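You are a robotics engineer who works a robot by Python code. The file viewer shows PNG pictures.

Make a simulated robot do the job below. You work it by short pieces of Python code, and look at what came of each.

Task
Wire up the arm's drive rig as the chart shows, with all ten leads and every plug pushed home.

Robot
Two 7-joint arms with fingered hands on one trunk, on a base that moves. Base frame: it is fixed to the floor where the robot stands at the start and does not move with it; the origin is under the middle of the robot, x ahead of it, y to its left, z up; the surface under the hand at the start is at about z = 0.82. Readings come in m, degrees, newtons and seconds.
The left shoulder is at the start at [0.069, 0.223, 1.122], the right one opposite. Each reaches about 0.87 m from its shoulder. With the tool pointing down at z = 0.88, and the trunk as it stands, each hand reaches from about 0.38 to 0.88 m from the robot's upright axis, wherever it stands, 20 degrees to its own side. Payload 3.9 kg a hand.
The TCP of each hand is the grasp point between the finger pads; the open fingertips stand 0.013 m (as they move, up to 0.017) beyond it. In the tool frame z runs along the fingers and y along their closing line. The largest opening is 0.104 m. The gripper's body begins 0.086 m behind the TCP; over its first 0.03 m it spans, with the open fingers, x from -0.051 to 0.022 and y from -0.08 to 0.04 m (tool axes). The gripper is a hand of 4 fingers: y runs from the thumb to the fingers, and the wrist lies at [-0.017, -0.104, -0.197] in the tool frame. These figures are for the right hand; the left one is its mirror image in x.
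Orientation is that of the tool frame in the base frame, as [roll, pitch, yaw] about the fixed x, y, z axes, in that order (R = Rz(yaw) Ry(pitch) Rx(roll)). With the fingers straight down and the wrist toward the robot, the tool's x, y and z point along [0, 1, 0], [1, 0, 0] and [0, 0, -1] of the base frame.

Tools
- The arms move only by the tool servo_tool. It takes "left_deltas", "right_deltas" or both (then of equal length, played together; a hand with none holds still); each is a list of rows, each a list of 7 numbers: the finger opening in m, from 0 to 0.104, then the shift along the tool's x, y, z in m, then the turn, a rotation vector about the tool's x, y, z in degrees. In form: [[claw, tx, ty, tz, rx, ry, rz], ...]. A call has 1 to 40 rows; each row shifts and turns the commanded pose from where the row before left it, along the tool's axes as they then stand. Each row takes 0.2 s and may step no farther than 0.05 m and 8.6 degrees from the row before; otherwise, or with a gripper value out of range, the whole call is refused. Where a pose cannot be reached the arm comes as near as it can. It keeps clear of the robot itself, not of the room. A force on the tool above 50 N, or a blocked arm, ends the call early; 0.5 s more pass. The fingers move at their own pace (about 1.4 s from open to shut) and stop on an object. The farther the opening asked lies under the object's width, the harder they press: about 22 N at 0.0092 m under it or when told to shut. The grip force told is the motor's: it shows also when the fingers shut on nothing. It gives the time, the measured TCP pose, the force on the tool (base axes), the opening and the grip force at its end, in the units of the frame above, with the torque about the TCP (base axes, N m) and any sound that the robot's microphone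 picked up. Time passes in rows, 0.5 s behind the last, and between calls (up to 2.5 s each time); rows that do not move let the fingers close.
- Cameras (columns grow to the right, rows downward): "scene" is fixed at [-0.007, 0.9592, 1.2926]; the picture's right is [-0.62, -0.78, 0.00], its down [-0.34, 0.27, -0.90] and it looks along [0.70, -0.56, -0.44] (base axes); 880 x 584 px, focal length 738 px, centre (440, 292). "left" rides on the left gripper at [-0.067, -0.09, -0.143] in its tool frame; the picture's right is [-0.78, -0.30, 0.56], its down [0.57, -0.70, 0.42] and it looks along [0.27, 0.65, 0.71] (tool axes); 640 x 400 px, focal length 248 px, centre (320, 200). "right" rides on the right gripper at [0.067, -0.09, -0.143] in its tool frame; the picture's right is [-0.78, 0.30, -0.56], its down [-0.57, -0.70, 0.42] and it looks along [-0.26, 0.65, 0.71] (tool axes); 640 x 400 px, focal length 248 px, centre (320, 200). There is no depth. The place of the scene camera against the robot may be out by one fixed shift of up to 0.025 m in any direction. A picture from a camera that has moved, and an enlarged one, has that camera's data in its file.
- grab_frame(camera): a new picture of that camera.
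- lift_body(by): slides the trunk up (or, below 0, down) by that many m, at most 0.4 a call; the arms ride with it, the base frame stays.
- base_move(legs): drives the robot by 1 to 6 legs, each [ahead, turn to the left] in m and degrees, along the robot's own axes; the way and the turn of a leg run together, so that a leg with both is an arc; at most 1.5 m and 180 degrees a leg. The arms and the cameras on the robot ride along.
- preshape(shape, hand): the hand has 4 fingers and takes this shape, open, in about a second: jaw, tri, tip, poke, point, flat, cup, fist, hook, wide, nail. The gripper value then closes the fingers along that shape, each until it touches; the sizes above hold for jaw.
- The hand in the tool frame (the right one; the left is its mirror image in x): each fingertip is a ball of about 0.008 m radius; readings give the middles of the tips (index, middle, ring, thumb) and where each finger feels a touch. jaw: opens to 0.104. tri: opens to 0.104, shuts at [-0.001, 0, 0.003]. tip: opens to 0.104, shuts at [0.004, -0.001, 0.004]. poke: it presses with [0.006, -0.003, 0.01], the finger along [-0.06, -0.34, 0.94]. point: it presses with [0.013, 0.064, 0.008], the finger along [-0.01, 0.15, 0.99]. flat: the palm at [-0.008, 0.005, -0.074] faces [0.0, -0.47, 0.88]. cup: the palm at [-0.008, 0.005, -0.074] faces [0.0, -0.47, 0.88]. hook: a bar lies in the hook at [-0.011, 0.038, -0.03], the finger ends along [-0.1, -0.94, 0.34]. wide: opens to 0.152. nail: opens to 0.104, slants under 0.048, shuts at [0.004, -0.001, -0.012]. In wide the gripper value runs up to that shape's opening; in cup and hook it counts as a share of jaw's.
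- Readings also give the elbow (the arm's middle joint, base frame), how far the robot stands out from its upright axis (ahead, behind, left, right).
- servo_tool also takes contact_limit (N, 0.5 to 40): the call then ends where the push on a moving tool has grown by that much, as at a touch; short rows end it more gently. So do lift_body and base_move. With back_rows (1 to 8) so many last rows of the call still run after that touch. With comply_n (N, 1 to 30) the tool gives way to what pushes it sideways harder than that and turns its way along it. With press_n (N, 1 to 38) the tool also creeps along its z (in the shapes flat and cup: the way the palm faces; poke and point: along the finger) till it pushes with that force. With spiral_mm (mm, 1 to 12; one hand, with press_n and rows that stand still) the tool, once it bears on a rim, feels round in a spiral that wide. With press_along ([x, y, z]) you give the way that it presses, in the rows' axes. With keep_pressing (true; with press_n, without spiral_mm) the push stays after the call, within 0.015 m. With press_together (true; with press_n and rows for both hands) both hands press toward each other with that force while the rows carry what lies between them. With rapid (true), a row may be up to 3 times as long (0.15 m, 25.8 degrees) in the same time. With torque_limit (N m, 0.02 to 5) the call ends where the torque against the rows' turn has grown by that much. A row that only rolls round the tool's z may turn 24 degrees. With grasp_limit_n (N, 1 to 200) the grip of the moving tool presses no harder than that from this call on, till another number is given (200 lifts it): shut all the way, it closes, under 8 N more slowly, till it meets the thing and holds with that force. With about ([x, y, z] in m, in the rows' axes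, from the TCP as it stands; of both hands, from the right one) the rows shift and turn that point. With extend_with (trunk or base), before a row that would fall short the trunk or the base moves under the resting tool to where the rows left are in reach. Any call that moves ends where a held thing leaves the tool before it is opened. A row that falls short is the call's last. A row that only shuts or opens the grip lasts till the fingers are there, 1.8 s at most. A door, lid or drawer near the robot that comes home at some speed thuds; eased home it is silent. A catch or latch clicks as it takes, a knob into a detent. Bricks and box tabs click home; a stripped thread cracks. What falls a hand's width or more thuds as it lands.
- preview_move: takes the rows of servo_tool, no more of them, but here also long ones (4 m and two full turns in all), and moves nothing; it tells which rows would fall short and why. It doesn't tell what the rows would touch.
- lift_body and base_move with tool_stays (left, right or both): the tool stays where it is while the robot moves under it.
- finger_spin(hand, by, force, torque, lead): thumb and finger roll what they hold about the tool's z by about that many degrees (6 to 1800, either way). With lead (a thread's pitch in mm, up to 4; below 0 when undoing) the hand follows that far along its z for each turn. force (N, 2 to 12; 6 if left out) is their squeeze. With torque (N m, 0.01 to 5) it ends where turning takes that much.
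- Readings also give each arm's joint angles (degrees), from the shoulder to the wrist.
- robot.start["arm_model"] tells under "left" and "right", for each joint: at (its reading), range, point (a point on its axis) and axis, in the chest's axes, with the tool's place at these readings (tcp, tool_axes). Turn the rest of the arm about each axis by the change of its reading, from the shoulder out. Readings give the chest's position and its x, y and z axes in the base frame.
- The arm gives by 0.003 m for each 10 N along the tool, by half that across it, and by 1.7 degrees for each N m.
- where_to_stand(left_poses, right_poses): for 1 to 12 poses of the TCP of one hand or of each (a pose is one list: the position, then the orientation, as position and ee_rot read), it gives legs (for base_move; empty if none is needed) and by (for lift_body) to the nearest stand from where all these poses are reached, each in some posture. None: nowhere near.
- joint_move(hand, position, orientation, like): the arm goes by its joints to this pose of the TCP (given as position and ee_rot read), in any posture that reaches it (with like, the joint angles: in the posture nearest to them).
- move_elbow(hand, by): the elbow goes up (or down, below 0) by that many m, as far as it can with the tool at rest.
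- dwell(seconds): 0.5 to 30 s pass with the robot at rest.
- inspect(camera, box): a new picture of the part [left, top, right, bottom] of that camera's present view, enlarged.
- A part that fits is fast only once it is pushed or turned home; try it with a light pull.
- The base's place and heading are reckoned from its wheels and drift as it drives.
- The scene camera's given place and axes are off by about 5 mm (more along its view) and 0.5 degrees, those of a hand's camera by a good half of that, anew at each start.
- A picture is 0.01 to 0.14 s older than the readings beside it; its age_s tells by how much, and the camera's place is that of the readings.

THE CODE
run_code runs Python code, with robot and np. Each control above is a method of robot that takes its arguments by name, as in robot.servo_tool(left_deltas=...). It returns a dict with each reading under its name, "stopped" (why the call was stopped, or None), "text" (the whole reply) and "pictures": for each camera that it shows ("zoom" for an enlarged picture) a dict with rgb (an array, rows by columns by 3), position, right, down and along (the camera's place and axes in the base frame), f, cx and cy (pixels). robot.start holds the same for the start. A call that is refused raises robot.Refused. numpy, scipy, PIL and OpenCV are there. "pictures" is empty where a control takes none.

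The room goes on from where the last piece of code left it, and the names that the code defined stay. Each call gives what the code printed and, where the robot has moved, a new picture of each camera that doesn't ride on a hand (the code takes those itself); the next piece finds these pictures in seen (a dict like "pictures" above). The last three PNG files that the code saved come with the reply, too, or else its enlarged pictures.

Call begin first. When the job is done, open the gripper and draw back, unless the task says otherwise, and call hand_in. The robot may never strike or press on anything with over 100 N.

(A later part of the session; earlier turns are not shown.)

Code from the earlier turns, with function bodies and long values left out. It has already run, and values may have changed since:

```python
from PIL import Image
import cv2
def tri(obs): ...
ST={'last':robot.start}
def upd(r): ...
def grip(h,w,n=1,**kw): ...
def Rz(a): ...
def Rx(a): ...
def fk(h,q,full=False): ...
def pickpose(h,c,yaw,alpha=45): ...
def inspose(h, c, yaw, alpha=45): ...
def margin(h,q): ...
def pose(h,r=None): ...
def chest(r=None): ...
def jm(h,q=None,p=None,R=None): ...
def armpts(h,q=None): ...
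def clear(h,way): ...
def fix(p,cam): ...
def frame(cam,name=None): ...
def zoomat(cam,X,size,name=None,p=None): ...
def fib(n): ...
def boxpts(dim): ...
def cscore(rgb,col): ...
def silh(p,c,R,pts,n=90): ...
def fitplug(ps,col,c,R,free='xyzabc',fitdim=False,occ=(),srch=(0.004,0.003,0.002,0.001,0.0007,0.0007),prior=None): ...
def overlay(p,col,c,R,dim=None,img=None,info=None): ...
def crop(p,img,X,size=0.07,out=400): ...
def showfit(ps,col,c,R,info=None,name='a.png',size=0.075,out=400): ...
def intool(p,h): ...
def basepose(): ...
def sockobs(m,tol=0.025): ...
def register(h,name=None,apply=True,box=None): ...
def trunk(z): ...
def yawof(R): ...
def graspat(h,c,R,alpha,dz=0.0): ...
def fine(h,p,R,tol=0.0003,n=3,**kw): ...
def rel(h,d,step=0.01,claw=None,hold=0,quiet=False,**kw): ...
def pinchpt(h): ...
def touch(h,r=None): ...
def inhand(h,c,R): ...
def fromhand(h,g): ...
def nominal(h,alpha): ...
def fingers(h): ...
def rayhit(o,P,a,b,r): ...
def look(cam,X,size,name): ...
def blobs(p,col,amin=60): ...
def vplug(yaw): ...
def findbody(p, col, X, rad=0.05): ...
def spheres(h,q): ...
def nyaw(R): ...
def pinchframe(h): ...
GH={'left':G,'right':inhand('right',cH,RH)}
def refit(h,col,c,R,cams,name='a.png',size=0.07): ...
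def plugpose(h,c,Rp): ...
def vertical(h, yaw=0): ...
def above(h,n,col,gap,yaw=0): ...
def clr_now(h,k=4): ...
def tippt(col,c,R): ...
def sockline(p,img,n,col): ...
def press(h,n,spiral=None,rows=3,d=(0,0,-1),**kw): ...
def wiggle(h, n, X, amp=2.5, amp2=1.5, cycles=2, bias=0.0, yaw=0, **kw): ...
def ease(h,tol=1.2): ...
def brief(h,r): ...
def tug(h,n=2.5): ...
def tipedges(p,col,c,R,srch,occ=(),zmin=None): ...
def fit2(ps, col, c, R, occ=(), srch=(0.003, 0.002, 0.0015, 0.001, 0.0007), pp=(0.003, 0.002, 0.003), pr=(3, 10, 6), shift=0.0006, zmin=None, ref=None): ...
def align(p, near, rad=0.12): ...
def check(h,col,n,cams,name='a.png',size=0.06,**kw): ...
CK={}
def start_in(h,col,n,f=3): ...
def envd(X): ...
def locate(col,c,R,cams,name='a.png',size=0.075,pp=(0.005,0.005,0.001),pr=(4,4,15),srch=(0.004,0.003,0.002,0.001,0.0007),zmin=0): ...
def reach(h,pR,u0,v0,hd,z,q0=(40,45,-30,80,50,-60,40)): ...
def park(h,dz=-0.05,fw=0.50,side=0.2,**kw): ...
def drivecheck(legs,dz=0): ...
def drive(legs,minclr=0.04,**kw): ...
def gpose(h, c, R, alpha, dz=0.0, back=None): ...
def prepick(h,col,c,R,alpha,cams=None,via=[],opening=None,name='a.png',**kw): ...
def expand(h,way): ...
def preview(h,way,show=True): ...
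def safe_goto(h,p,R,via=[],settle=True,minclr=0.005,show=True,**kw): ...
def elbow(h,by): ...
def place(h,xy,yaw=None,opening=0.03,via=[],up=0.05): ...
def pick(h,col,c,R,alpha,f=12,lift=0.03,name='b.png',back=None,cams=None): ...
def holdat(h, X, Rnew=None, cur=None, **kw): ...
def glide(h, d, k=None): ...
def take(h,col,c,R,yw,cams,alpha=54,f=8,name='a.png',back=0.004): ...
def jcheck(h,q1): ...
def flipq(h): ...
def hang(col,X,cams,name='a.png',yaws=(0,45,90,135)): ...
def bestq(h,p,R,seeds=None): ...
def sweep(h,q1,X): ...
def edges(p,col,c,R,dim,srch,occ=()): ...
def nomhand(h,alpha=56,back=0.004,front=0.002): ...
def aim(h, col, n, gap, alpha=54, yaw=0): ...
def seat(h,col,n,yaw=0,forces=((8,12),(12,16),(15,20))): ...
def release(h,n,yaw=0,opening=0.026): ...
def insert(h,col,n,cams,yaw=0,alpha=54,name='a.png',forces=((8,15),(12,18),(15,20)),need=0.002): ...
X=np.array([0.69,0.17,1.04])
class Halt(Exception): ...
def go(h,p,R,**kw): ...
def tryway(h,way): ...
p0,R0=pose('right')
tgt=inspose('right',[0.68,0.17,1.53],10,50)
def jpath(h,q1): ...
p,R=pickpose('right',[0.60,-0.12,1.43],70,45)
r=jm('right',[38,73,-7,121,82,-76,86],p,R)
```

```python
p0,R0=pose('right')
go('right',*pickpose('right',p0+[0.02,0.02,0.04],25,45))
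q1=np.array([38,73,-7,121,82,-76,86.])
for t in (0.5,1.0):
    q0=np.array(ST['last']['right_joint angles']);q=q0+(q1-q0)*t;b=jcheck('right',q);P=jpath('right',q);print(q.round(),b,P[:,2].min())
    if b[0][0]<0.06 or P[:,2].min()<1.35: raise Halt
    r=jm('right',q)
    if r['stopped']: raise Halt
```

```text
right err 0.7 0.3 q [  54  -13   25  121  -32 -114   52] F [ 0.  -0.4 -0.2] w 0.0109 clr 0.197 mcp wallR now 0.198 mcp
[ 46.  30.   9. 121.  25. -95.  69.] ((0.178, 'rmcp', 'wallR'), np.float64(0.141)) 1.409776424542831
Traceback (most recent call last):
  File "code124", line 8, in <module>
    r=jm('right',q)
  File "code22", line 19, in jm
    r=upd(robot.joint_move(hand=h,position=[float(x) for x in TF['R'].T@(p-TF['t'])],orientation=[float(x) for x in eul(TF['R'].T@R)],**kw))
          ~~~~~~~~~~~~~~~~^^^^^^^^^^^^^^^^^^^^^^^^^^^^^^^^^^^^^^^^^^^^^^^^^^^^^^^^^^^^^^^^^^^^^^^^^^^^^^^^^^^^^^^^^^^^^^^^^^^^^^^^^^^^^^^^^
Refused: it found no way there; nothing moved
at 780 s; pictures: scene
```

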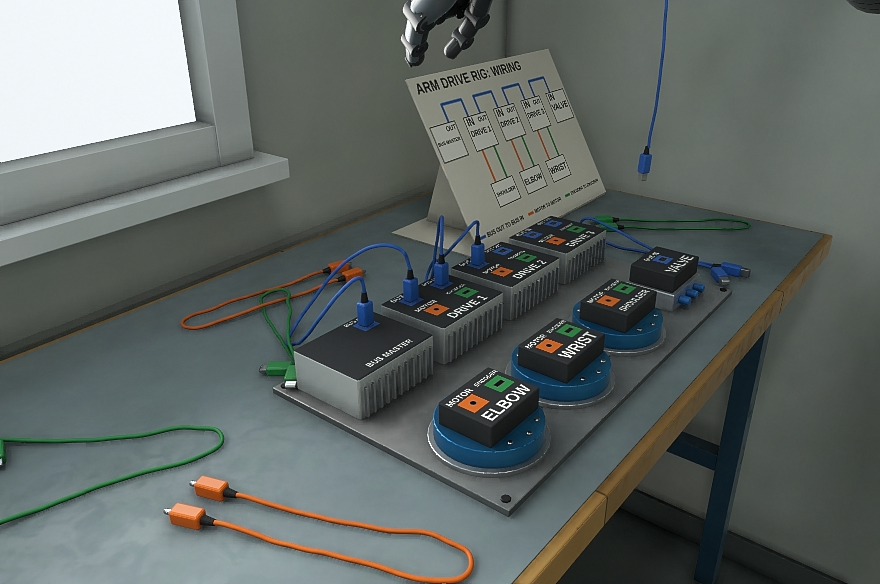

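```python
q0=np.array(ST['last']['right_joint angles']);c,C=chest();way=[]
for t in np.linspace(0.2,1,5):
    pp,RR=fk('right',q0+(q1-q0)*t);way.append((C@pp+c,C@RR))
tryway('right',way)
p0,R0=pose('right')
for via in ([pickpose('right',p0+[0.05,0,0],20,10)],[pickpose('right',p0+[0.05,0,0],20,10),pickpose('right',p0+[0.05,0.05,0],80,10)],[pickpose('right',p0+[0.05,0,0],20,10),pickpose('right',p0+[0.05,0.05,0],80,10),pickpose('right',p0+[0.05,0.15,0.05],90,50)]):
    tryway('right',via)
```

```text
every row is in reach (np.float64(0.179), 'rmcp', 'wallR') [  44.   25.   11.  119.   48. -114.   70.]
right hand would fall short: row 6 (row 6: the arm would meet the robot's body; short by 0.008 m and 6.0 degrees; another posture of the arm reaches the last pose; with extend_with the robot looks for (np.float64(0.191), 'mcp', 'wallR') [ 36. -22.  24. 130. -12. -82.  74.]
right hand would fall short: row 6 (row 6: the arm would meet the robot's body; short by 0.008 m and 6.0 degrees; another posture of the arm reaches the last pose; with extend_with the robot looks for (np.float64(0.094), 'wrist', 'wallR') [  47.    4.   42.  105.   55. -114.   56.]
right hand would fall short: row 6 (row 6: the arm would meet the robot's body; short by 0.008 m and 6.0 degrees; another posture of the arm reaches the last pose; with extend_with the robot looks for (np.float64(0.094), 'wrist', 'wallR') [  54.   28.    5.  109.   60. -114.   62.]
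at 783 s; pictures: scene
```

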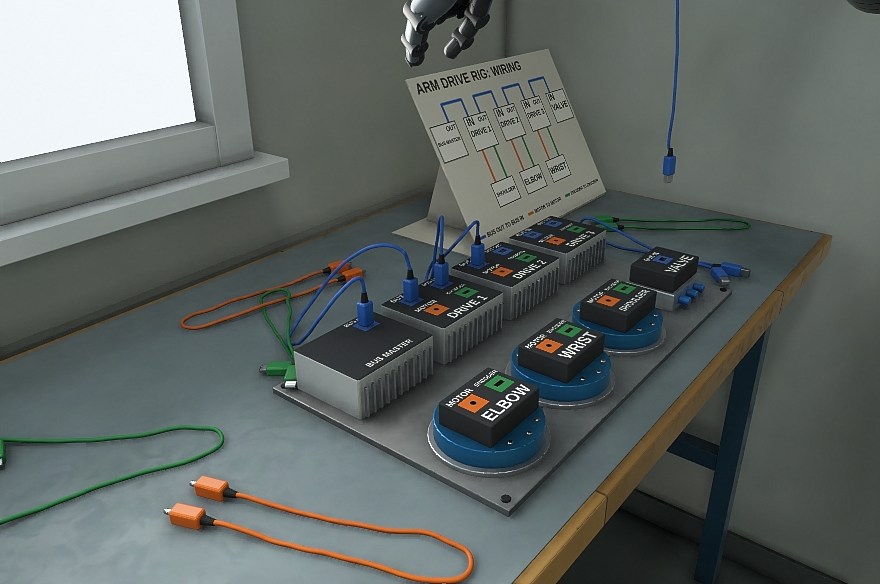

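```python
go('right',*way[-1],via=way[:-1],step=0.015,astep=5)
go('right',*inspose('right',[0.68,0.15,1.53],10,50),step=0.012,via=[inspose('right',[0.64,-0.03,1.52],0,30)])
X=np.array([0.69,0.15,1.04])
go('left',*inspose('left',X-Rz(-45)@[0.11,0,0]+[0,0,0.06],-45,56),claw=0.045)
upd(robot.dwell(seconds=8))
res=hang('b',X,['scene','left'])
```

```text
right err 3.3 0.3 q [  44   27   11  119   49 -113   71] F [ 0.  -0.  -0.3] w 0.0109 clr 0.179 rmcp wallR now 0.214 wrist
right err 2.6 0.2 q [ 73  31 -25 106  70 -69 -37] F [-0.1  0.  -0.2] w 0.0095 clr 0.162 elbow wallR now 0.239 elbow
left err 3.0 0.2 q [ 13  74 -52 110 -13  28   5] F [-0.2  0.1 -0.2] w 0.0426 clr 0.203 fore motors now 0.206 cam
tri [0.6715 0.1438 1.014 ] [0.0001 0.0001]
[(153, 186, 190), (91, 144, 175), (90, 144, 174), (154, 188, 191)]
hang [0.6749 0.1387 1.014 ] [ 0.   -0.01 -1.  ] nyaw 154
at 811 s; pictures: scene, a.png
```

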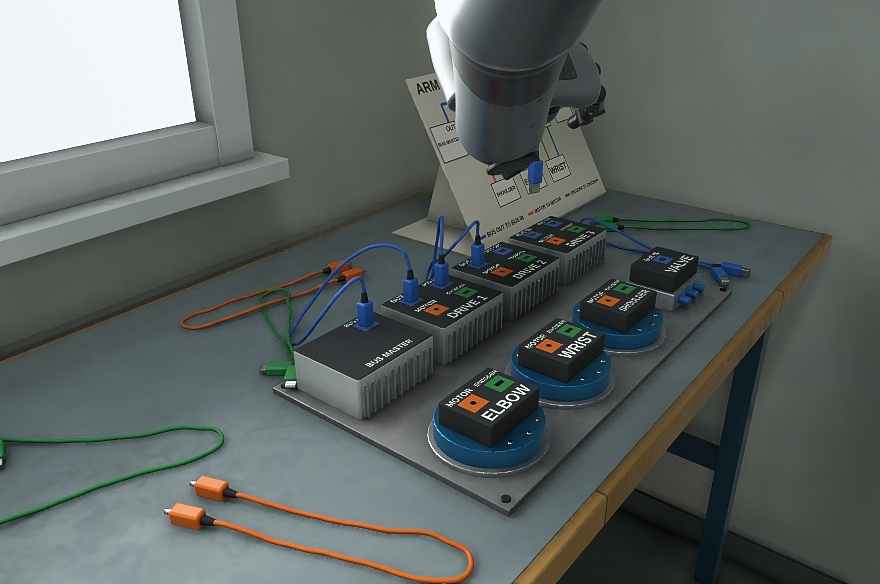

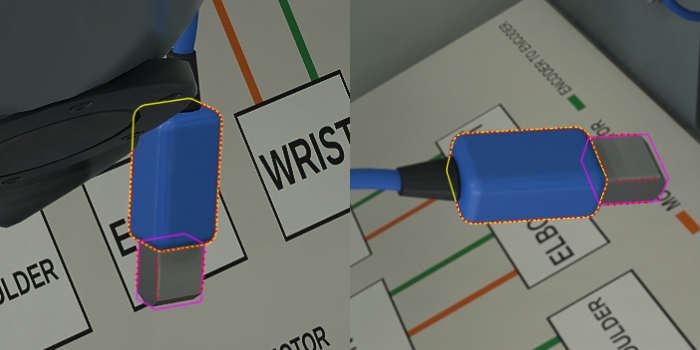

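```python
res=take('left','b',*res,-26,['left'],alpha=56,back=0.006)
if res is None or not touch('left'): raise Halt
```

```text
left err 2.0 0.1 q [ 16  45 -53  94 -14   5  -1] F [-0.1 -0.2  0. ] w 0.0365 clr 0.127 fore motors now 0.129 cam
plug [0.6764 0.1391 1.016 ] yaw 130.2 pitch/roll [-88.2  -0.7] 108 / 111 sd [0.6 0.6 0.1 1.3 1.2 1.4]
off [ 0.3 -0.8  2. ] nyaw 152
plug [0.6772 0.1397 1.0155] yaw 140.4 pitch/roll [-87.3  -0.5] 107 / 110 sd [0.5 0.6 0.1 1.3 1.2 1.4]
off [-0.9  1.1  0.3] nyaw 152
left p [0.6771 0.1384 1.0263] F [-0.1 -0.3 -0.2] w 0.0124 g 8.0 i--t stop  {}
[-0.0081, 0.0114, 0.0038] [0.002, -0.0152, 0.0026]
tip [0.6784 0.139  1.0169] axis [ 0.059  0.088 -0.994] nyaw 152.5 69 / 76 sd [0.7 0.8 0.2 1.9 1.6 1.6] shift [] align []
at 822 s; pictures: scene, a.png
```

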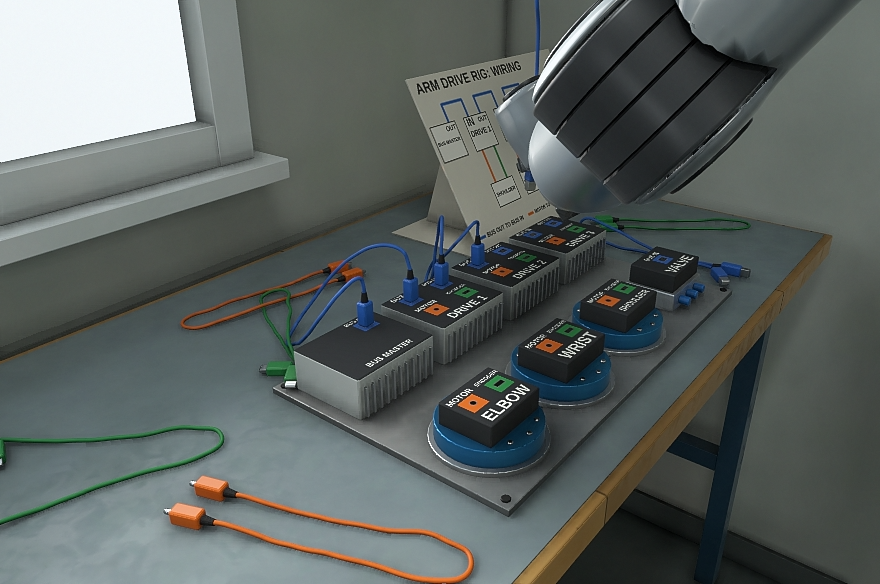

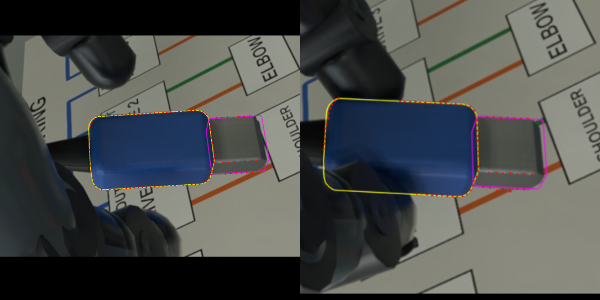

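```python
go('right',*inspose('right',[0.68,-0.03,1.35],0,30),step=0.02)
go('left',*inspose('left',[0.70,0.24,1.38],-25,56),step=0.02)
go('right',*pickpose('right',[0.68,0.02,1.12],65,30),step=0.02)
go('left',*inspose('left',[0.68,0.12,1.50],-25,56),step=0.02)
go('right',*pickpose('right',[0.69,0.06,1.08],65,30),step=0.02)
look('scene',[0.69,0.08,1.10],260,'b.png')
grip('right',0.05,2)
rel('right',-Rz(65)@[0.06,0,0]+[0,0,-0.0],step=0.012,quiet=True)
X=np.array([0.70,0.10,1.06])
go('right',*inspose('right',X-Rz(55)@[0.12,0,0]+[0,0,0.05],55,56),claw=0.045)
upd(robot.dwell(seconds=8));register('right')
res=hang('b',X,['scene','right'])
```

```text
right err 1.2 0.4 q [ 50  44 -19 107  80 -75 -44] F [-0.2  0.1 -0.4] w 0.0096 clr 0.138 elbow wallR now 0.167 elbow
left err 2.2 0.6 q [ 70 102 -76 121  -5  15  45] F [ 0.4 -0.1  0.1] w 0.0123 clr 0.161 fore motors now 0.429 elbow
right err 2.4 0.5 q [ 12  17 -22 106  27 -53  77] F [ 0.2 -0.1 -0. ] w 0.0101 clr 0.139 elbow wallR now 0.222 rmcp
left err 2.7 0.3 q [ 117   85 -102  109  -42   16  102] F [ 0.1 -0.  -0.4] w 0.0123 clr 0.266 mcp other cam now 0.486 thumb
right err 2.0 0.6 q [ 12  12 -26  99  19 -46  79] F [ 0.1  0.2 -0.1] w 0.0101 clr 0.181 rmcp drives now 0.181 rmcp
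right p [0.6899 0.0562 1.0787] F [ 0.1  0.  -0.2] w 0.0503 g 0.2  stop  {}
right err 1.9 0.3 q [  37   35  -25   74  117  -88 -138] F [ 0.3 -0.1  0.3] w 0.0453 clr 0.129 elbow wallR now 0.201 elbow
register right 11 shift mm [ 0.3 -0.1  1. ] yaw -0.04 max res 0.34
tri [0.6587 0.0966 1.0858] [0.0006 0.0006]
[(7, 78, 97), (77, 89, 112), (76, 101, 131), (152, 148, 182)]
hang [0.6543 0.0884 1.0861] [-0.07 -0.22 -0.97] nyaw 152
at 864 s; pictures: scene, b.png, a.png
```

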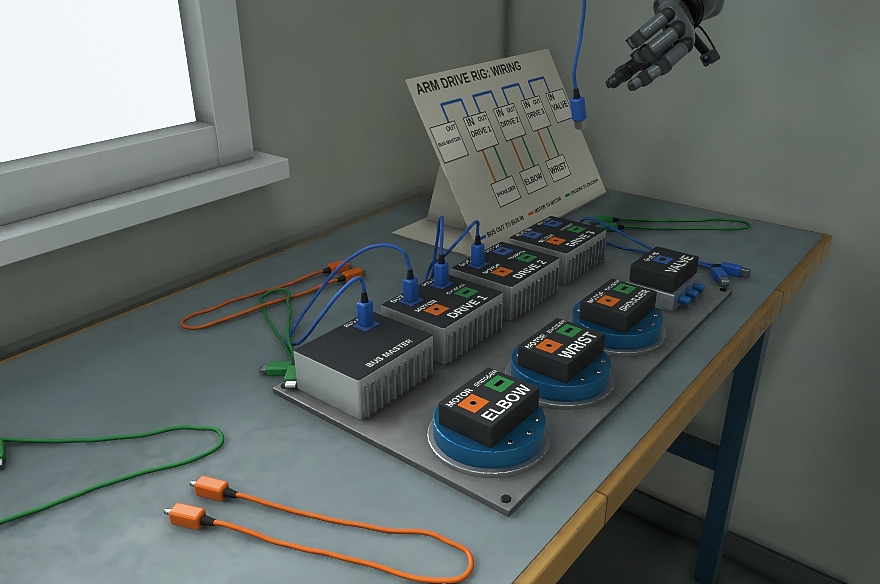

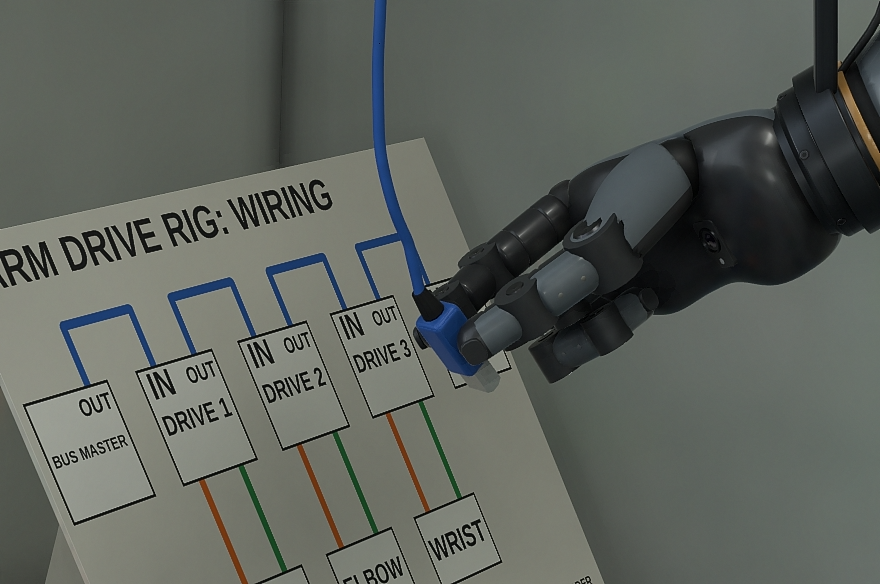

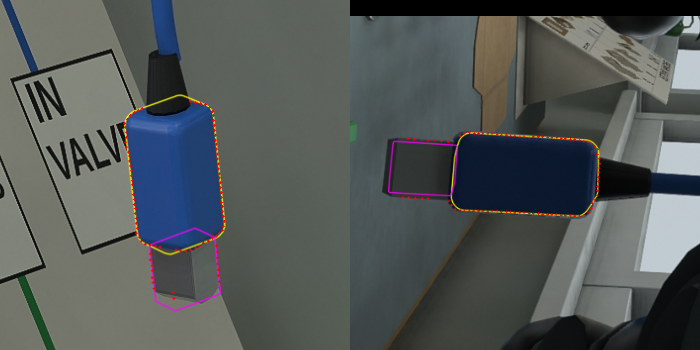

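```python
def hang(col,X,cams,name='a.png',yaws=(0,45,90,135)):
    X=np.array(X,float);ps=[zoomat(k,X,200) for k in cams]
    U=[findbody(p,col,X,0.08) for p in ps]
    if any(u is None for u in U):
        print('not found',U);Image.fromarray(np.hstack([cv2.resize(p['rgb'],(600,380)) for p in ps])).save(name);return None
    c,e=tri([(p,*u) for p,u in zip(ps,U)]);print('tri',c,np.round(e,4))
    ps=[zoomat(k,c,147 if k=='scene' else 110) for k in cams]
    occ=fingers('left')+fingers('right');out=[]
    for y in yaws:
        c1,R1,info=fit2(ps,col,c,vplug(y),occ,(0.003,0.003,0.002,0.0015,0.001,0.0007),(0.003,0.003,0.003),(60,20,20),0.0005,0)
        out.append((info['n']*2-info['of']-8*np.sum((info['sh']*1000)**2),c1,R1,info))
    print([(round(nyaw(o[2]))%180,o[3]['n'],o[3]['of'],round(o[0])) for o in out])
    _,c1,R1,info=max(out,key=lambda o:o[0])
    Image.fromarray(np.hstack([crop(p,overlay(p,col,c1,R1,info=info),c1,0.075,350) for p in info['ps']])).save(name);print('hang',c1,R1[:,0].round(2),'nyaw',round(nyaw(R1))%180)
    return c1,R1
upd(robot.dwell(seconds=6))
res=hang('b',[0.659,0.097,1.086],['scene','right'],yaws=(50,70,90,150))
```

```text
tri [0.6582 0.0826 1.0856] [0.0019 0.0019]
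[(75, 154, 195, 108), (75, 155, 195, 110), (78, 160, 196, 119), (149, 134, 176, 82)]
hang [0.6607 0.0844 1.086 ] [-0.04 -0.25 -0.97] nyaw 78
at 873 s; pictures: scene, a.png
```

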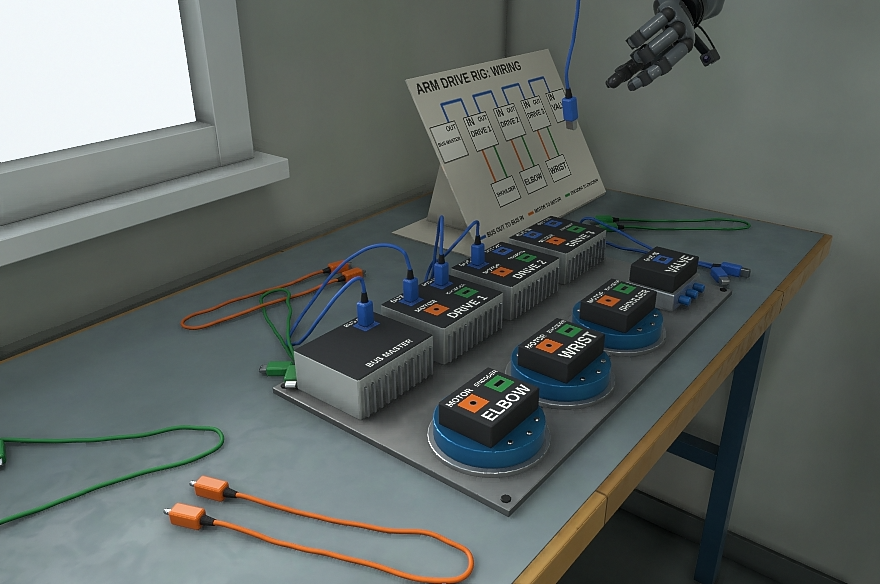

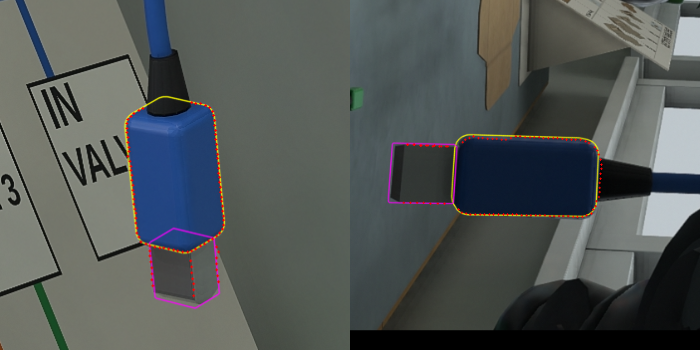

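```python
import inspect as _insp
names=['take','hang','insert','release','check','aim','above','start_in','wiggle','seat','press','ease','pick','prepick','locate','gpose','inspose','pickpose','plugpose','safe_goto','go','rel','fine','glide','grip','elbow','place','look','clr_now','park','drive','register','trunk','tryway','vertical']
print(pose('left')[0],pose('right')[0],chest(),basepose())
print(res)
```

```text
hang (col, X, cams, name='a.png', yaws=(0, 45, 90, 135))
insert (h, col, n, cams, yaw=0, alpha=54, name='a.png', forces=((8, 15), (12, 18), (15, 20)), need=0.002)
release (h, n, yaw=0, opening=0.026)
check (h, col, n, cams, name='a.png', size=0.06, **kw)
aim (h, col, n, gap, alpha=54, yaw=0)
above (h, n, col, gap, yaw=0)
start_in (h, col, n, f=3)
wiggle (h, n, X, amp=2.5, amp2=1.5, cycles=2, bias=0.0, yaw=0, **kw)
seat (h, col, n, yaw=0, forces=((8, 12), (12, 16), (15, 20)))
press (h, n, spiral=None, rows=3, d=(0, 0, -1), **kw)
ease (h, tol=1.2)
pick (h, col, c, R, alpha, f=12, lift=0.03, name='b.png', back=None, cams=None)
prepick (h, col, c, R, alpha, cams=None, via=[], opening=None, name='a.png', **kw)
locate (col, c, R, cams, name='a.png', size=0.075, pp=(0.005, 0.005, 0.001), pr=(4, 4, 15), srch=(0.004, 0.003, 0.002, 0.001, 0.0007), zmin=0)
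gpose (h, c, R, alpha, dz=0.0, back=None)
inspose (h, c, yaw, alpha=45)
pickpose (h, c, yaw, alpha=45)
plugpose (h, c, Rp)
safe_goto (h, p, R, via=[], settle=True, minclr=0.005, show=True, **kw)
go (h, p, R, **kw)
rel (h, d, step=0.01, claw=None, hold=0, quiet=False, **kw)
fine (h, p, R, tol=0.0003, n=3, **kw)
glide (h, d, k=None)
grip (h, w, n=1, **kw)
elbow (h, by)
place (h, xy, yaw=None, opening=0.03, via=[], up=0.05)
look (cam, X, size, name)
clr_now (h, k=4)
park (h, dz=-0.05, fw=0.5, side=0.2, **kw)
drive (legs, minclr=0.04, **kw)
register (h, name=None, apply=True, box=None)
trunk (z)
tryway (h, way)
vertical (h, yaw=0)
[0.6798 0.1212 1.5026] [ 0.6316 -0.0001  1.1155] (array([0.092 , 0.212 , 1.4209]), array([[ 0.9698,  0.2438,  0.0002],
       [-0.2438,  0.9698, -0.    ],
       [-0.0002,  0.    ,  1.    ]])) [  0.0891   0.2108 -14.3041]
(array([0.6607, 0.0844, 1.086 ]), array([[-0.0426, -0.9778,  0.2053],
       [-0.2516,  0.2093,  0.9449],
       [-0.9669, -0.0114, -0.2549]]))
at 873 s; pictures: none, as the robot has not moved
```

```python
upd(robot.dwell(seconds=6.0))
c,R=res
c,R,info=locate('b',c,R,['right','scene'],'a.png',pp=(0.008,0.008,0.004),pr=(10,8,8),srch=(0.008,0.005,0.003,0.002,0.001,0.0007))
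print(c,R[:,0],nyaw(R)%180)
res=(c,R)
frame('scene','b.png');frame('right','c.png')
clr_now('right');clr_now('left')
```

```text
plug [0.6575 0.0855 1.0867] yaw -102.9 pitch/roll [-74.9  -0.5] 161 / 198 sd [0.2 0.7 0.2 0.5 0.3 0.8]
[0.6575 0.0855 1.0867] [-0.0584 -0.2545 -0.9653] 75.25012352400977
[(np.float64(0.201), 'elbow', 'wallR'), (np.float64(0.226), 'wrist', 'wallR'), (np.float64(0.228), 'fore', 'wallR'), (np.float64(0.237), 'fore', 'wallR')]
[(np.float64(0.484), 'thumb', 'wallB'), (np.float64(0.485), 'elbow', 'pole'), (np.float64(0.485), 'fore', 'wallB'), (np.float64(0.495), 'palm', 'wallB')]
at 879 s; pictures: scene, a.png, b.png, c.png
```

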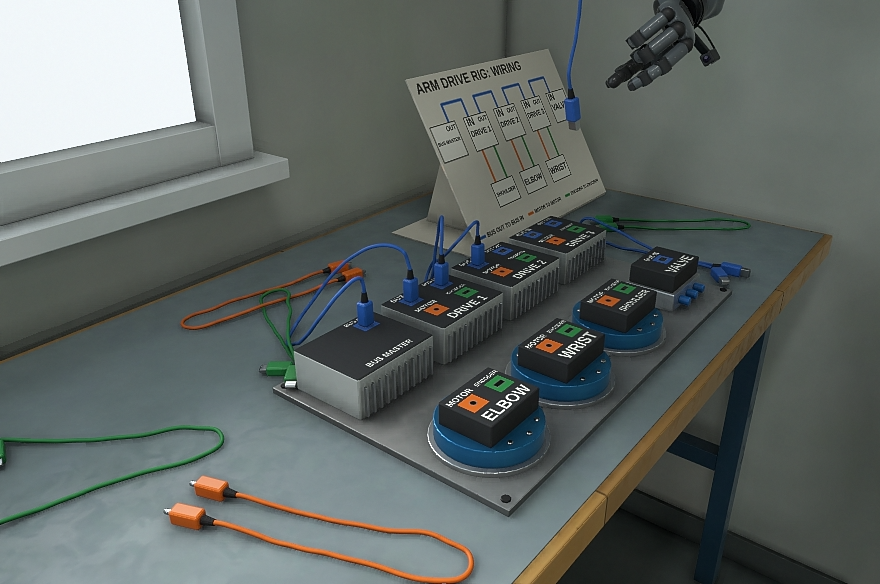

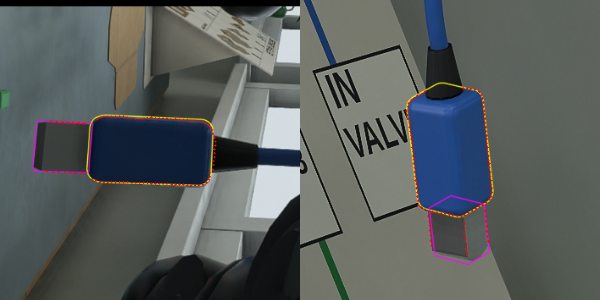

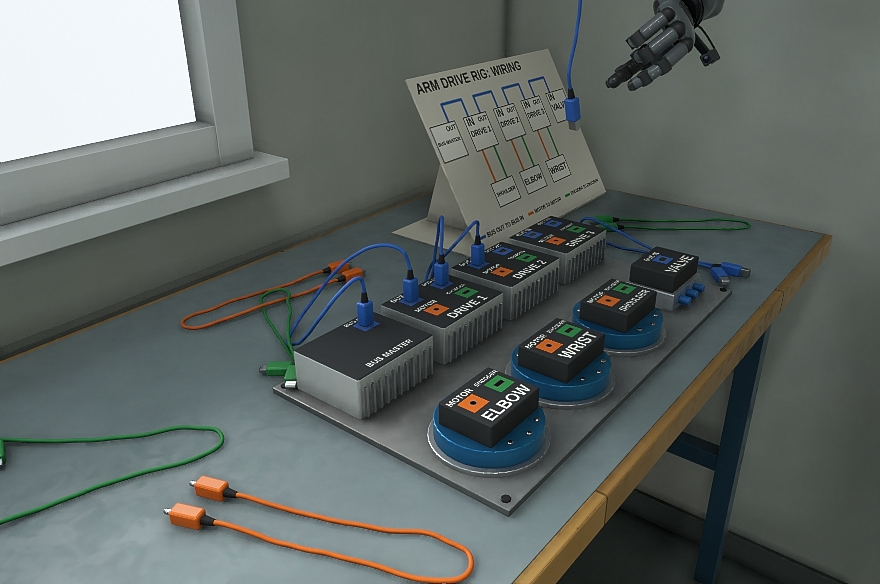

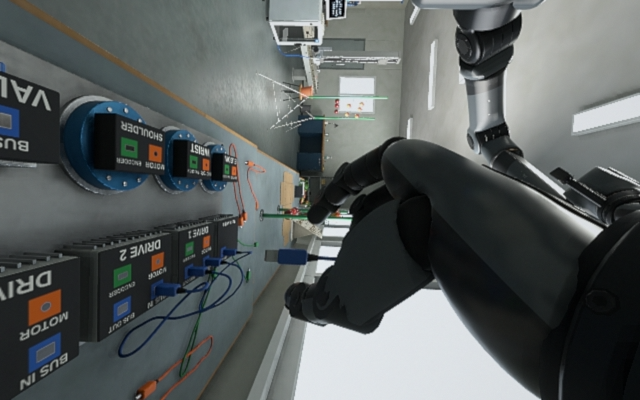

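```python
c,R=res
for yw,al in ((75,42),(72,42),(68,42),(75,48)):
    d=Rz(yw)@[1,0,0]
    p,Rt=inspose('right',c+[0,0,0.005],yw,al)
    print(yw,al,tryway('right',[(p-d*0.035,Rt),(p,Rt)]))
print(ST['last']['right_joint angles'])
print([ (j['range']) for j in robot.start['arm_model']['right']['joints']] if 'joints' in robot.start['arm_model']['right'] else robot.start['arm_model']['right'].keys())
```

```text
every row is in reach (np.float64(0.188), 'elbow', 'wallR') [  62.   15.  -37.   40.  108. -102. -145.]
75 42 True
every row is in reach (np.float64(0.196), 'elbow', 'wallR') [  59.   18.  -37.   47.  109.  -99. -141.]
72 42 True
every row is in reach (np.float64(0.191), 'elbow', 'wallR') [  56.   20.  -37.   54.  109.  -95. -136.]
68 42 True
every row is in reach (np.float64(0.201), 'elbow', 'wallR') [  62.   15.  -35.   36.  110. -103. -151.]
75 48 True
[37.3, 34.8, -24.6, 74.0, 117.3, -88.3, -137.8]
dict_keys(['at', 'range', 'point', 'axis', 'slides', 'tcp', 'tool_axes'])
at 879 s; pictures: scene
```

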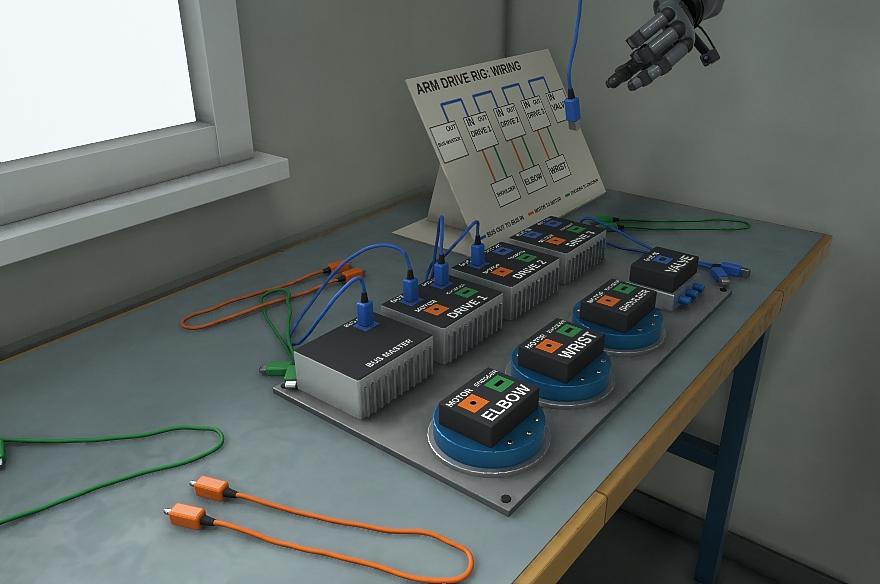

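```python
def take(h,col,c,R,yw,cams,alpha=54,f=8,name='a.png',back=0.004):
    d=Rz(yw)@[1,0,0]
    if R[:,2]@d>0 and abs(R[:,2]@d)>abs(R[:,1]@d): R=R@Rx(180)
    p,Rt=inspose(h,c-R[:,0]*back,yw,alpha)
    if not safe_goto(h,p,Rt,via=[(p-d*0.035,Rt)],step=0.01,claw=0.036): return None
    upd(robot.dwell(seconds=1.0));ims=[]
    for k in range(2):
        c,R,info=locate(col,c,R,cams,None,pp=(0.003,0.003,0.003),pr=(8,5,5));ims.append(info['img'])
        p,Rt=inspose(h,c-R[:,0]*back,yw,alpha);e=p-pose(h)[0];print('off',(Rz(-yw)@e*1000).round(1),'nyaw',round(nyaw(R)))
        if np.linalg.norm(e)<0.0013 or k==1: break
        e-=d*max(0,e@d-0.0015)
        rel(h,e,step=0.003,hold=2,quiet=True)
    r=grip(h,0.0,3,grasp_limit_n=f);print(r[h+'_fingertips'][0],r[h+'_fingertips'][3])
    GH[h]=inhand(h,c,R);c,R,ps=check(h,col,None,cams,None,zmin=0,pp=(0.003,0.003,0.003),pr=(10,8,8))
    a=ims[-1];b=cv2.resize(CK['img'],(a.shape[1],a.shape[0]));Image.fromarray(np.hstack([a,b])).save(name);return c,R
def ginfo(h):
    c,R=fromhand(h,GH[h]);p,Rt=pinchframe(h)
    print(h,'alpha',round(np.degrees(np.arccos(Rt[:,2]@R[:,0])),1),'side tilt',round(np.degrees(np.arcsin(Rt[:,1]@R[:,0])),1),'normal vs closing',round(np.degrees(np.arcsin(Rt[:,1]@R[:,2])),1),'pinch in plug',(R.T@(p-c)*1000).round(1))
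out=take('right','b',*res,72,['right','scene'],alpha=42,back=0.005)
ginfo('right');ginfo('left')
```

```text
right err 2.8 0.4 q [  59   17  -36   46  107 -100 -141] F [-0.1  0.2 -0. ] w 0.0373 clr 0.196 elbow wallR now 0.227 thumb
plug [0.6606 0.0911 1.0866] yaw -104.6 pitch/roll [-77.   -1.1] 186 / 200 sd [0.1 0.6 0.2 0.7 0.3 0.8]
off [ 4.4 -0.7  1.2] nyaw -99
plug [0.661  0.0925 1.0857] yaw -104.7 pitch/roll [-76.9  -1.2] 185 / 201 sd [0.1 0.6 0.3 0.7 0.3 0.8]
off [ 5.8 -1.3 -1.6] nyaw -99
right p [0.6585 0.0895 1.0972] F [-0.1  0.  -0.1] w 0.0 g 4.0  stop stopped in row 3 (right hand): the held thing left the tool; the commanded pose is now the measured one {}
[0.0067, 0.0063, 0.0049] [0.0, -0.0084, 0.0029]
tip [0.6637 0.0957 1.0843] axis [-0.272 -0.334 -0.902] nyaw -90.8 28 / 49 sd [0.2 0.9 0.4 1.8 1.5 1.9] shift [-0.3 -0.1] align []
right alpha 154.2 side tilt -23.8 normal vs closing -63.9 pinch in plug [1187.6 -353.7 -279.7]
left alpha 173.9 side tilt 3.7 normal vs closing 43.1 pinch in plug [1428.5  570.8  581.8]
at 888 s; pictures: scene, a.png
```

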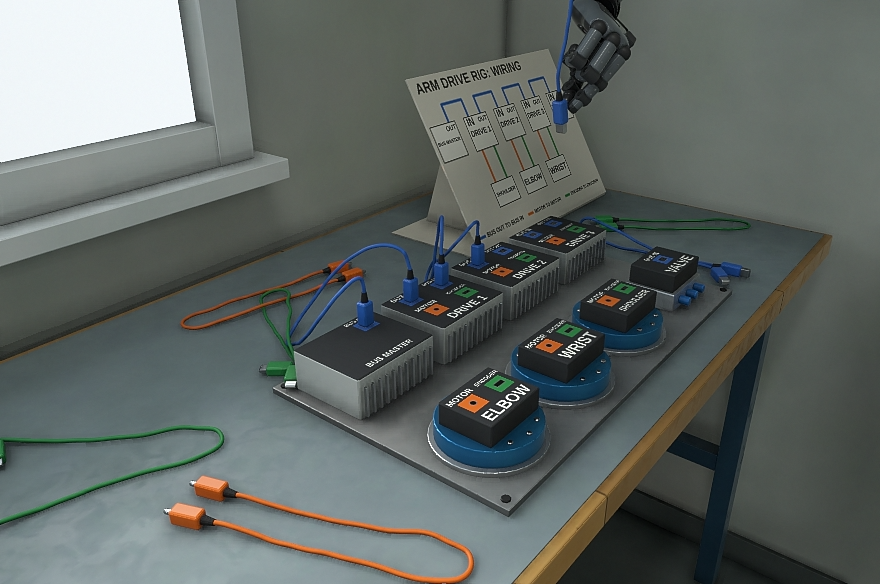

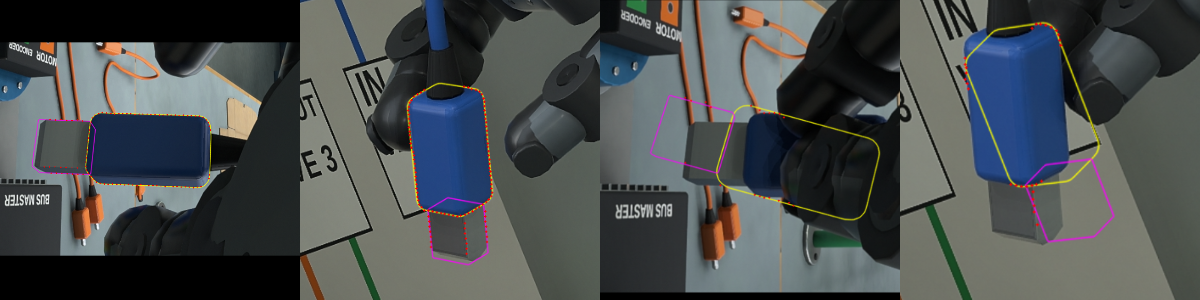

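```python
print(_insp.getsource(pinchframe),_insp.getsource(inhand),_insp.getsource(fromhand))
d=Rz(72)@[1,0,0]
rel('right',-d*0.045,step=0.004,claw=0.0,quiet=True)
p,Rt=inspose('right',np.array([0.6575,0.0855,1.092])-d*0.05,72,54)
safe_goto('right',p,Rt,claw=0.04,step=0.01)
upd(robot.dwell(seconds=8.0))
res=hang('b',np.array([0.6575,0.0855,1.087]),['right','scene'])
```

```text
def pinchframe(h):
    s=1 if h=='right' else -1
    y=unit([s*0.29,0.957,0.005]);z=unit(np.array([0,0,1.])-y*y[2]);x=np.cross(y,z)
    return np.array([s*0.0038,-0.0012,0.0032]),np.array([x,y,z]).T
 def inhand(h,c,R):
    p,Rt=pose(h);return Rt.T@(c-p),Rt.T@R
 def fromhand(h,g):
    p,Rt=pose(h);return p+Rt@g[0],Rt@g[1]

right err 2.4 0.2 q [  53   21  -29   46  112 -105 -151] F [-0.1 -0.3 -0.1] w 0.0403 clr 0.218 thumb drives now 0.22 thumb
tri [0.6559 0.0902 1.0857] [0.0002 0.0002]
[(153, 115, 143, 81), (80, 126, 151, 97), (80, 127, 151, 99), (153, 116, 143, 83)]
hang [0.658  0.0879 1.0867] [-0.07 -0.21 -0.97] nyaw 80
at 903 s; pictures: scene, a.png
```

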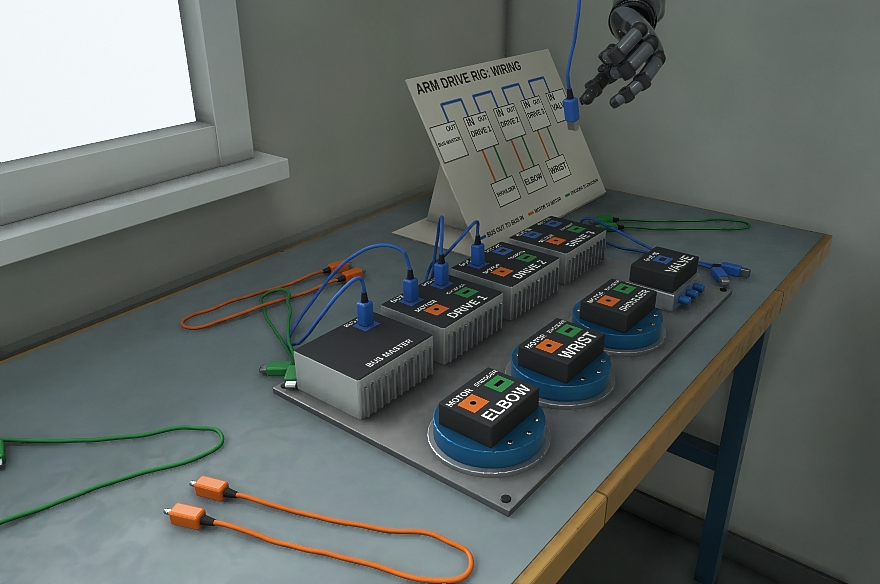

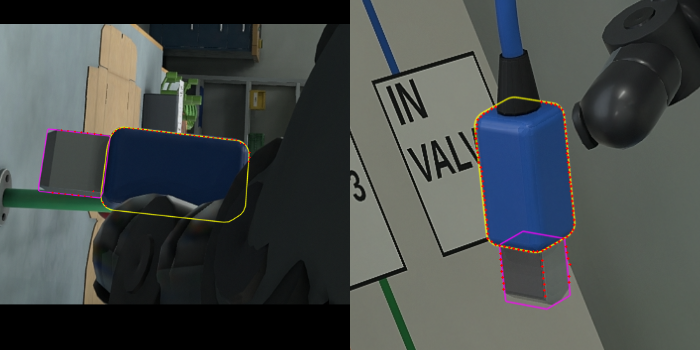

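```python
print(robot.start['arm_model']['right']['range'])
def ginfo(h):
    c,R=GH[h];p,Rt=pinchframe(h)
    print(h,'alpha',round(np.degrees(np.arccos(Rt[:,2]@R[:,0])),1),'side tilt',round(np.degrees(np.arcsin(Rt[:,1]@R[:,0])),1),'normal vs closing',round(np.degrees(np.arcsin(Rt[:,1]@R[:,2])),1),'pinch in plug',(R.T@(p-c)*1000).round(1))
out=take('right','b',*res,72,['right','scene'],alpha=52,back=0.005)
ginfo('right');ginfo('left')
```

```text
[[-66.0, 170.0], [-23.0, 147.0], [-147.0, 147.0], [2.0, 144.0], [-164.0, 164.0], [-115.0, 115.0], [-172.0, 172.0]]
right err 4.1 0.1 q [  58   15  -30   41  109 -102 -150] F [ 0.3  0.1 -0.6] w 0.038 clr 0.218 cam drives now 0.219 cam
plug [0.6581 0.087  1.0862] yaw -105.0 pitch/roll [-76.3  -1.4] 171 / 192 sd [0.1 0.7 0.2 0.8 0.5 0.8]
off [ 2.7  1.2 -2.2] nyaw -99
plug [0.6579 0.0878 1.0865] yaw -102.6 pitch/roll [-75.7  -0.8] 146 / 170 sd [0.1 0.8 0.1 0.8 0.5 0.9]
off [ 1.7 -0.6  2. ] nyaw -99
right p [0.6571 0.0875 1.0947] F [-0.   0.2 -0.2] w 0.0114 g 7.8 i--t stop  {}
[0.0075, 0.0102, 0.0037] [-0.0015, -0.0157, 0.0022]
tip [0.6601 0.087  1.0869] axis [ 0.012 -0.248 -0.969] nyaw -102.2 135 / 145 sd [0.1 0.8 0.2 0.8 0.5 1. ] shift [0.2 0.4] align []
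right alpha 65.7 side tilt -5.2 normal vs closing -5.6 pinch in plug [-2.8 -2.8  0.8]
left alpha 55.4 side tilt -5.9 normal vs closing -1.5 pinch in plug [-4.4  0.6  0.4]
at 909 s; pictures: scene, a.png
```

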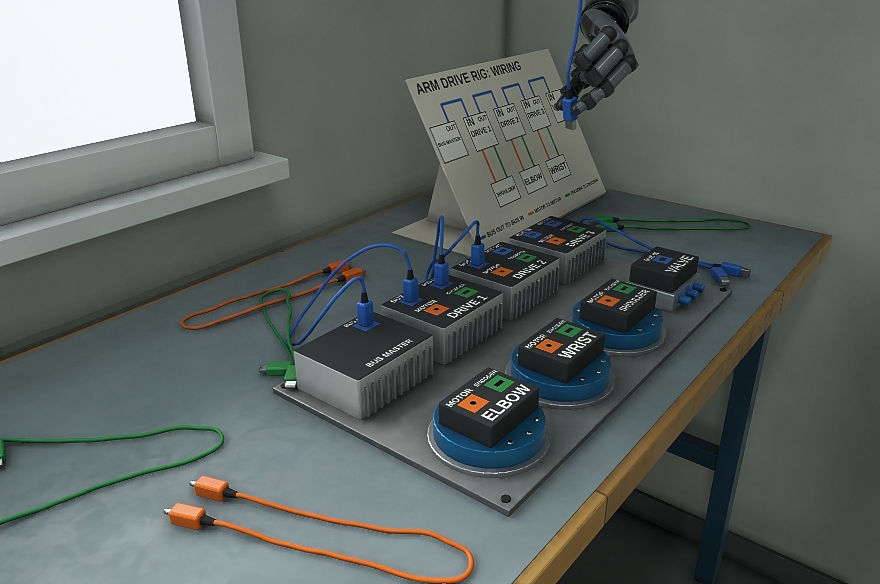

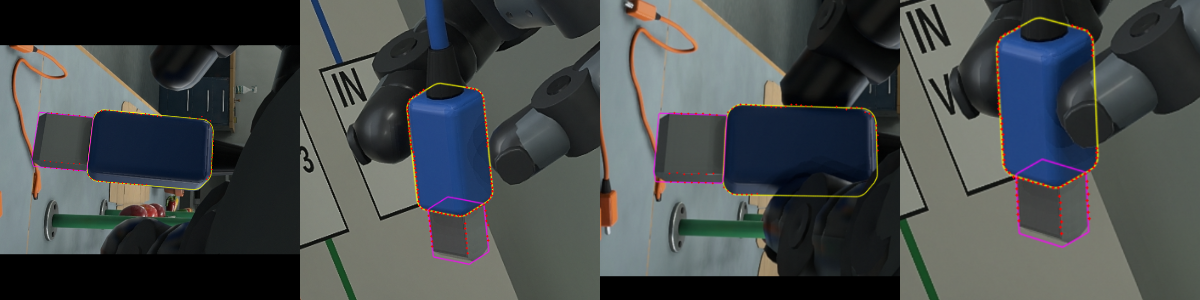

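```python
b=basepose()
for z in (1.15,1.25,1.32,1.42):
    print(z,'R',reach('right',aim('right','b','D3_in',0.003,55),b[0],b[1],b[2],z),'L',reach('left',aim('left','b','D2_out',0.003,54),b[0],b[1],b[2],z,q0=ST['last']['left_joint angles']),'Lhigh',reach('left',inspose('left',[0.74,0.11,1.25],-15,54),b[0],b[1],b[2],z,q0=ST['last']['left_joint angles']))
```

```text
1.15 R ([44, 47, -60, 100, 17, -14, -6], 0) L ([77, 61, -104, 107, -26, -41, 76], 0) Lhigh ([119, 75, -100, 94, -60, 22, 125], 0)
1.25 R ([35, 37, -58, 86, 4, -4, -5], 0) L ([64, 52, -101, 93, -40, -40, 83], 0) Lhigh ([122, 74, -119, 102, -52, 3, 117], 0)
1.32 R ([30, 28, -56, 72, -2, 4, -8], 0) L ([55, 44, -98, 80, -52, -38, 90], 0) Lhigh ([111, 73, -118, 107, -32, -8, 90], 0)
1.42 R ([30, 12, -51, 43, -3, 21, -18], 0) L ([48, 31, -97, 55, -71, -36, 108], 0) Lhigh ([87, 69, -104, 105, -38, -14, 82], 0)
at 909 s; pictures: none, as the robot has not moved
```

```python
try:
    go('left',*inspose('left',[0.71,0.11,1.46],-25,54),step=0.015)
    go('right',*inspose('right',[0.69,0.05,1.11],0,54),step=0.015)
    trunk(1.30)
    go('left',*inspose('left',[0.75,0.09,1.27],-20,54),step=0.015)
    go('right',*aim('right','b','D3_in',0.035,56),step=0.015)
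    register('right')
    check('right','b','D3_in',['right','scene'])
    ginfo('right')
except Halt as e: print(e)
frame('right','b.png');clr_now('right');clr_now('left')
```

```text
left err 0.6 0.2 q [ 110   80 -100  104  -39   15   96] F [-0.3 -0.  -0.2] w 0.0123 clr 0.258 mcp other fore now 0.453 thumb
right err 2.0 0.2 q [ 18  27 -34 107  47 -34 -69] F [ 0.2 -0.4 -0.2] w 0.0131 clr 0.186 elbow wallR now 0.227 cam
chest [0.0901 0.2116 1.3001] None
left err 2.3 0.4 q [ 105   71 -104   99  -41    5   97] F [ 0.2  0.3 -0. ] w 0.0123 clr 0.21 thumb other rmcp now 0.331 thumb
right err 2.0 0.3 q [ 22  22 -35  91  49 -22 -72] F [ 0.4 -0.2 -0.2] w 0.0124 clr 0.049 cam motors now 0.051 cam
register right 6 shift mm [-1.3  1.   0.9] yaw -0.16 max res 0.96
tip [ 1.   2.  36.2] axis [-0.166  0.014 -0.986] nyaw 177.7 86 / 107 sd [0.6 0.2 0.2 0.5 0.8 1.2] shift [-0.1  0.7] align [None, array([-0. , -0.1])]
right alpha 65.5 side tilt -4.1 normal vs closing -3.2 pinch in plug [-2.7 -2.   0.6]
[(np.float64(0.051), 'cam', 'motors'), (np.float64(0.054), 'cam', 'motors'), (np.float64(0.069), 'thumb', 'drives'), (np.float64(0.089), 'palm', 'drives')]
[(np.float64(0.329), 'thumb', 'chart'), (np.float64(0.354), 'palm', 'chart'), (np.float64(0.368), 'rmcp', 'chart'), (np.float64(0.37), 'cam', 'plugs')]
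at 921 s; pictures: scene, a.png, b.png
```

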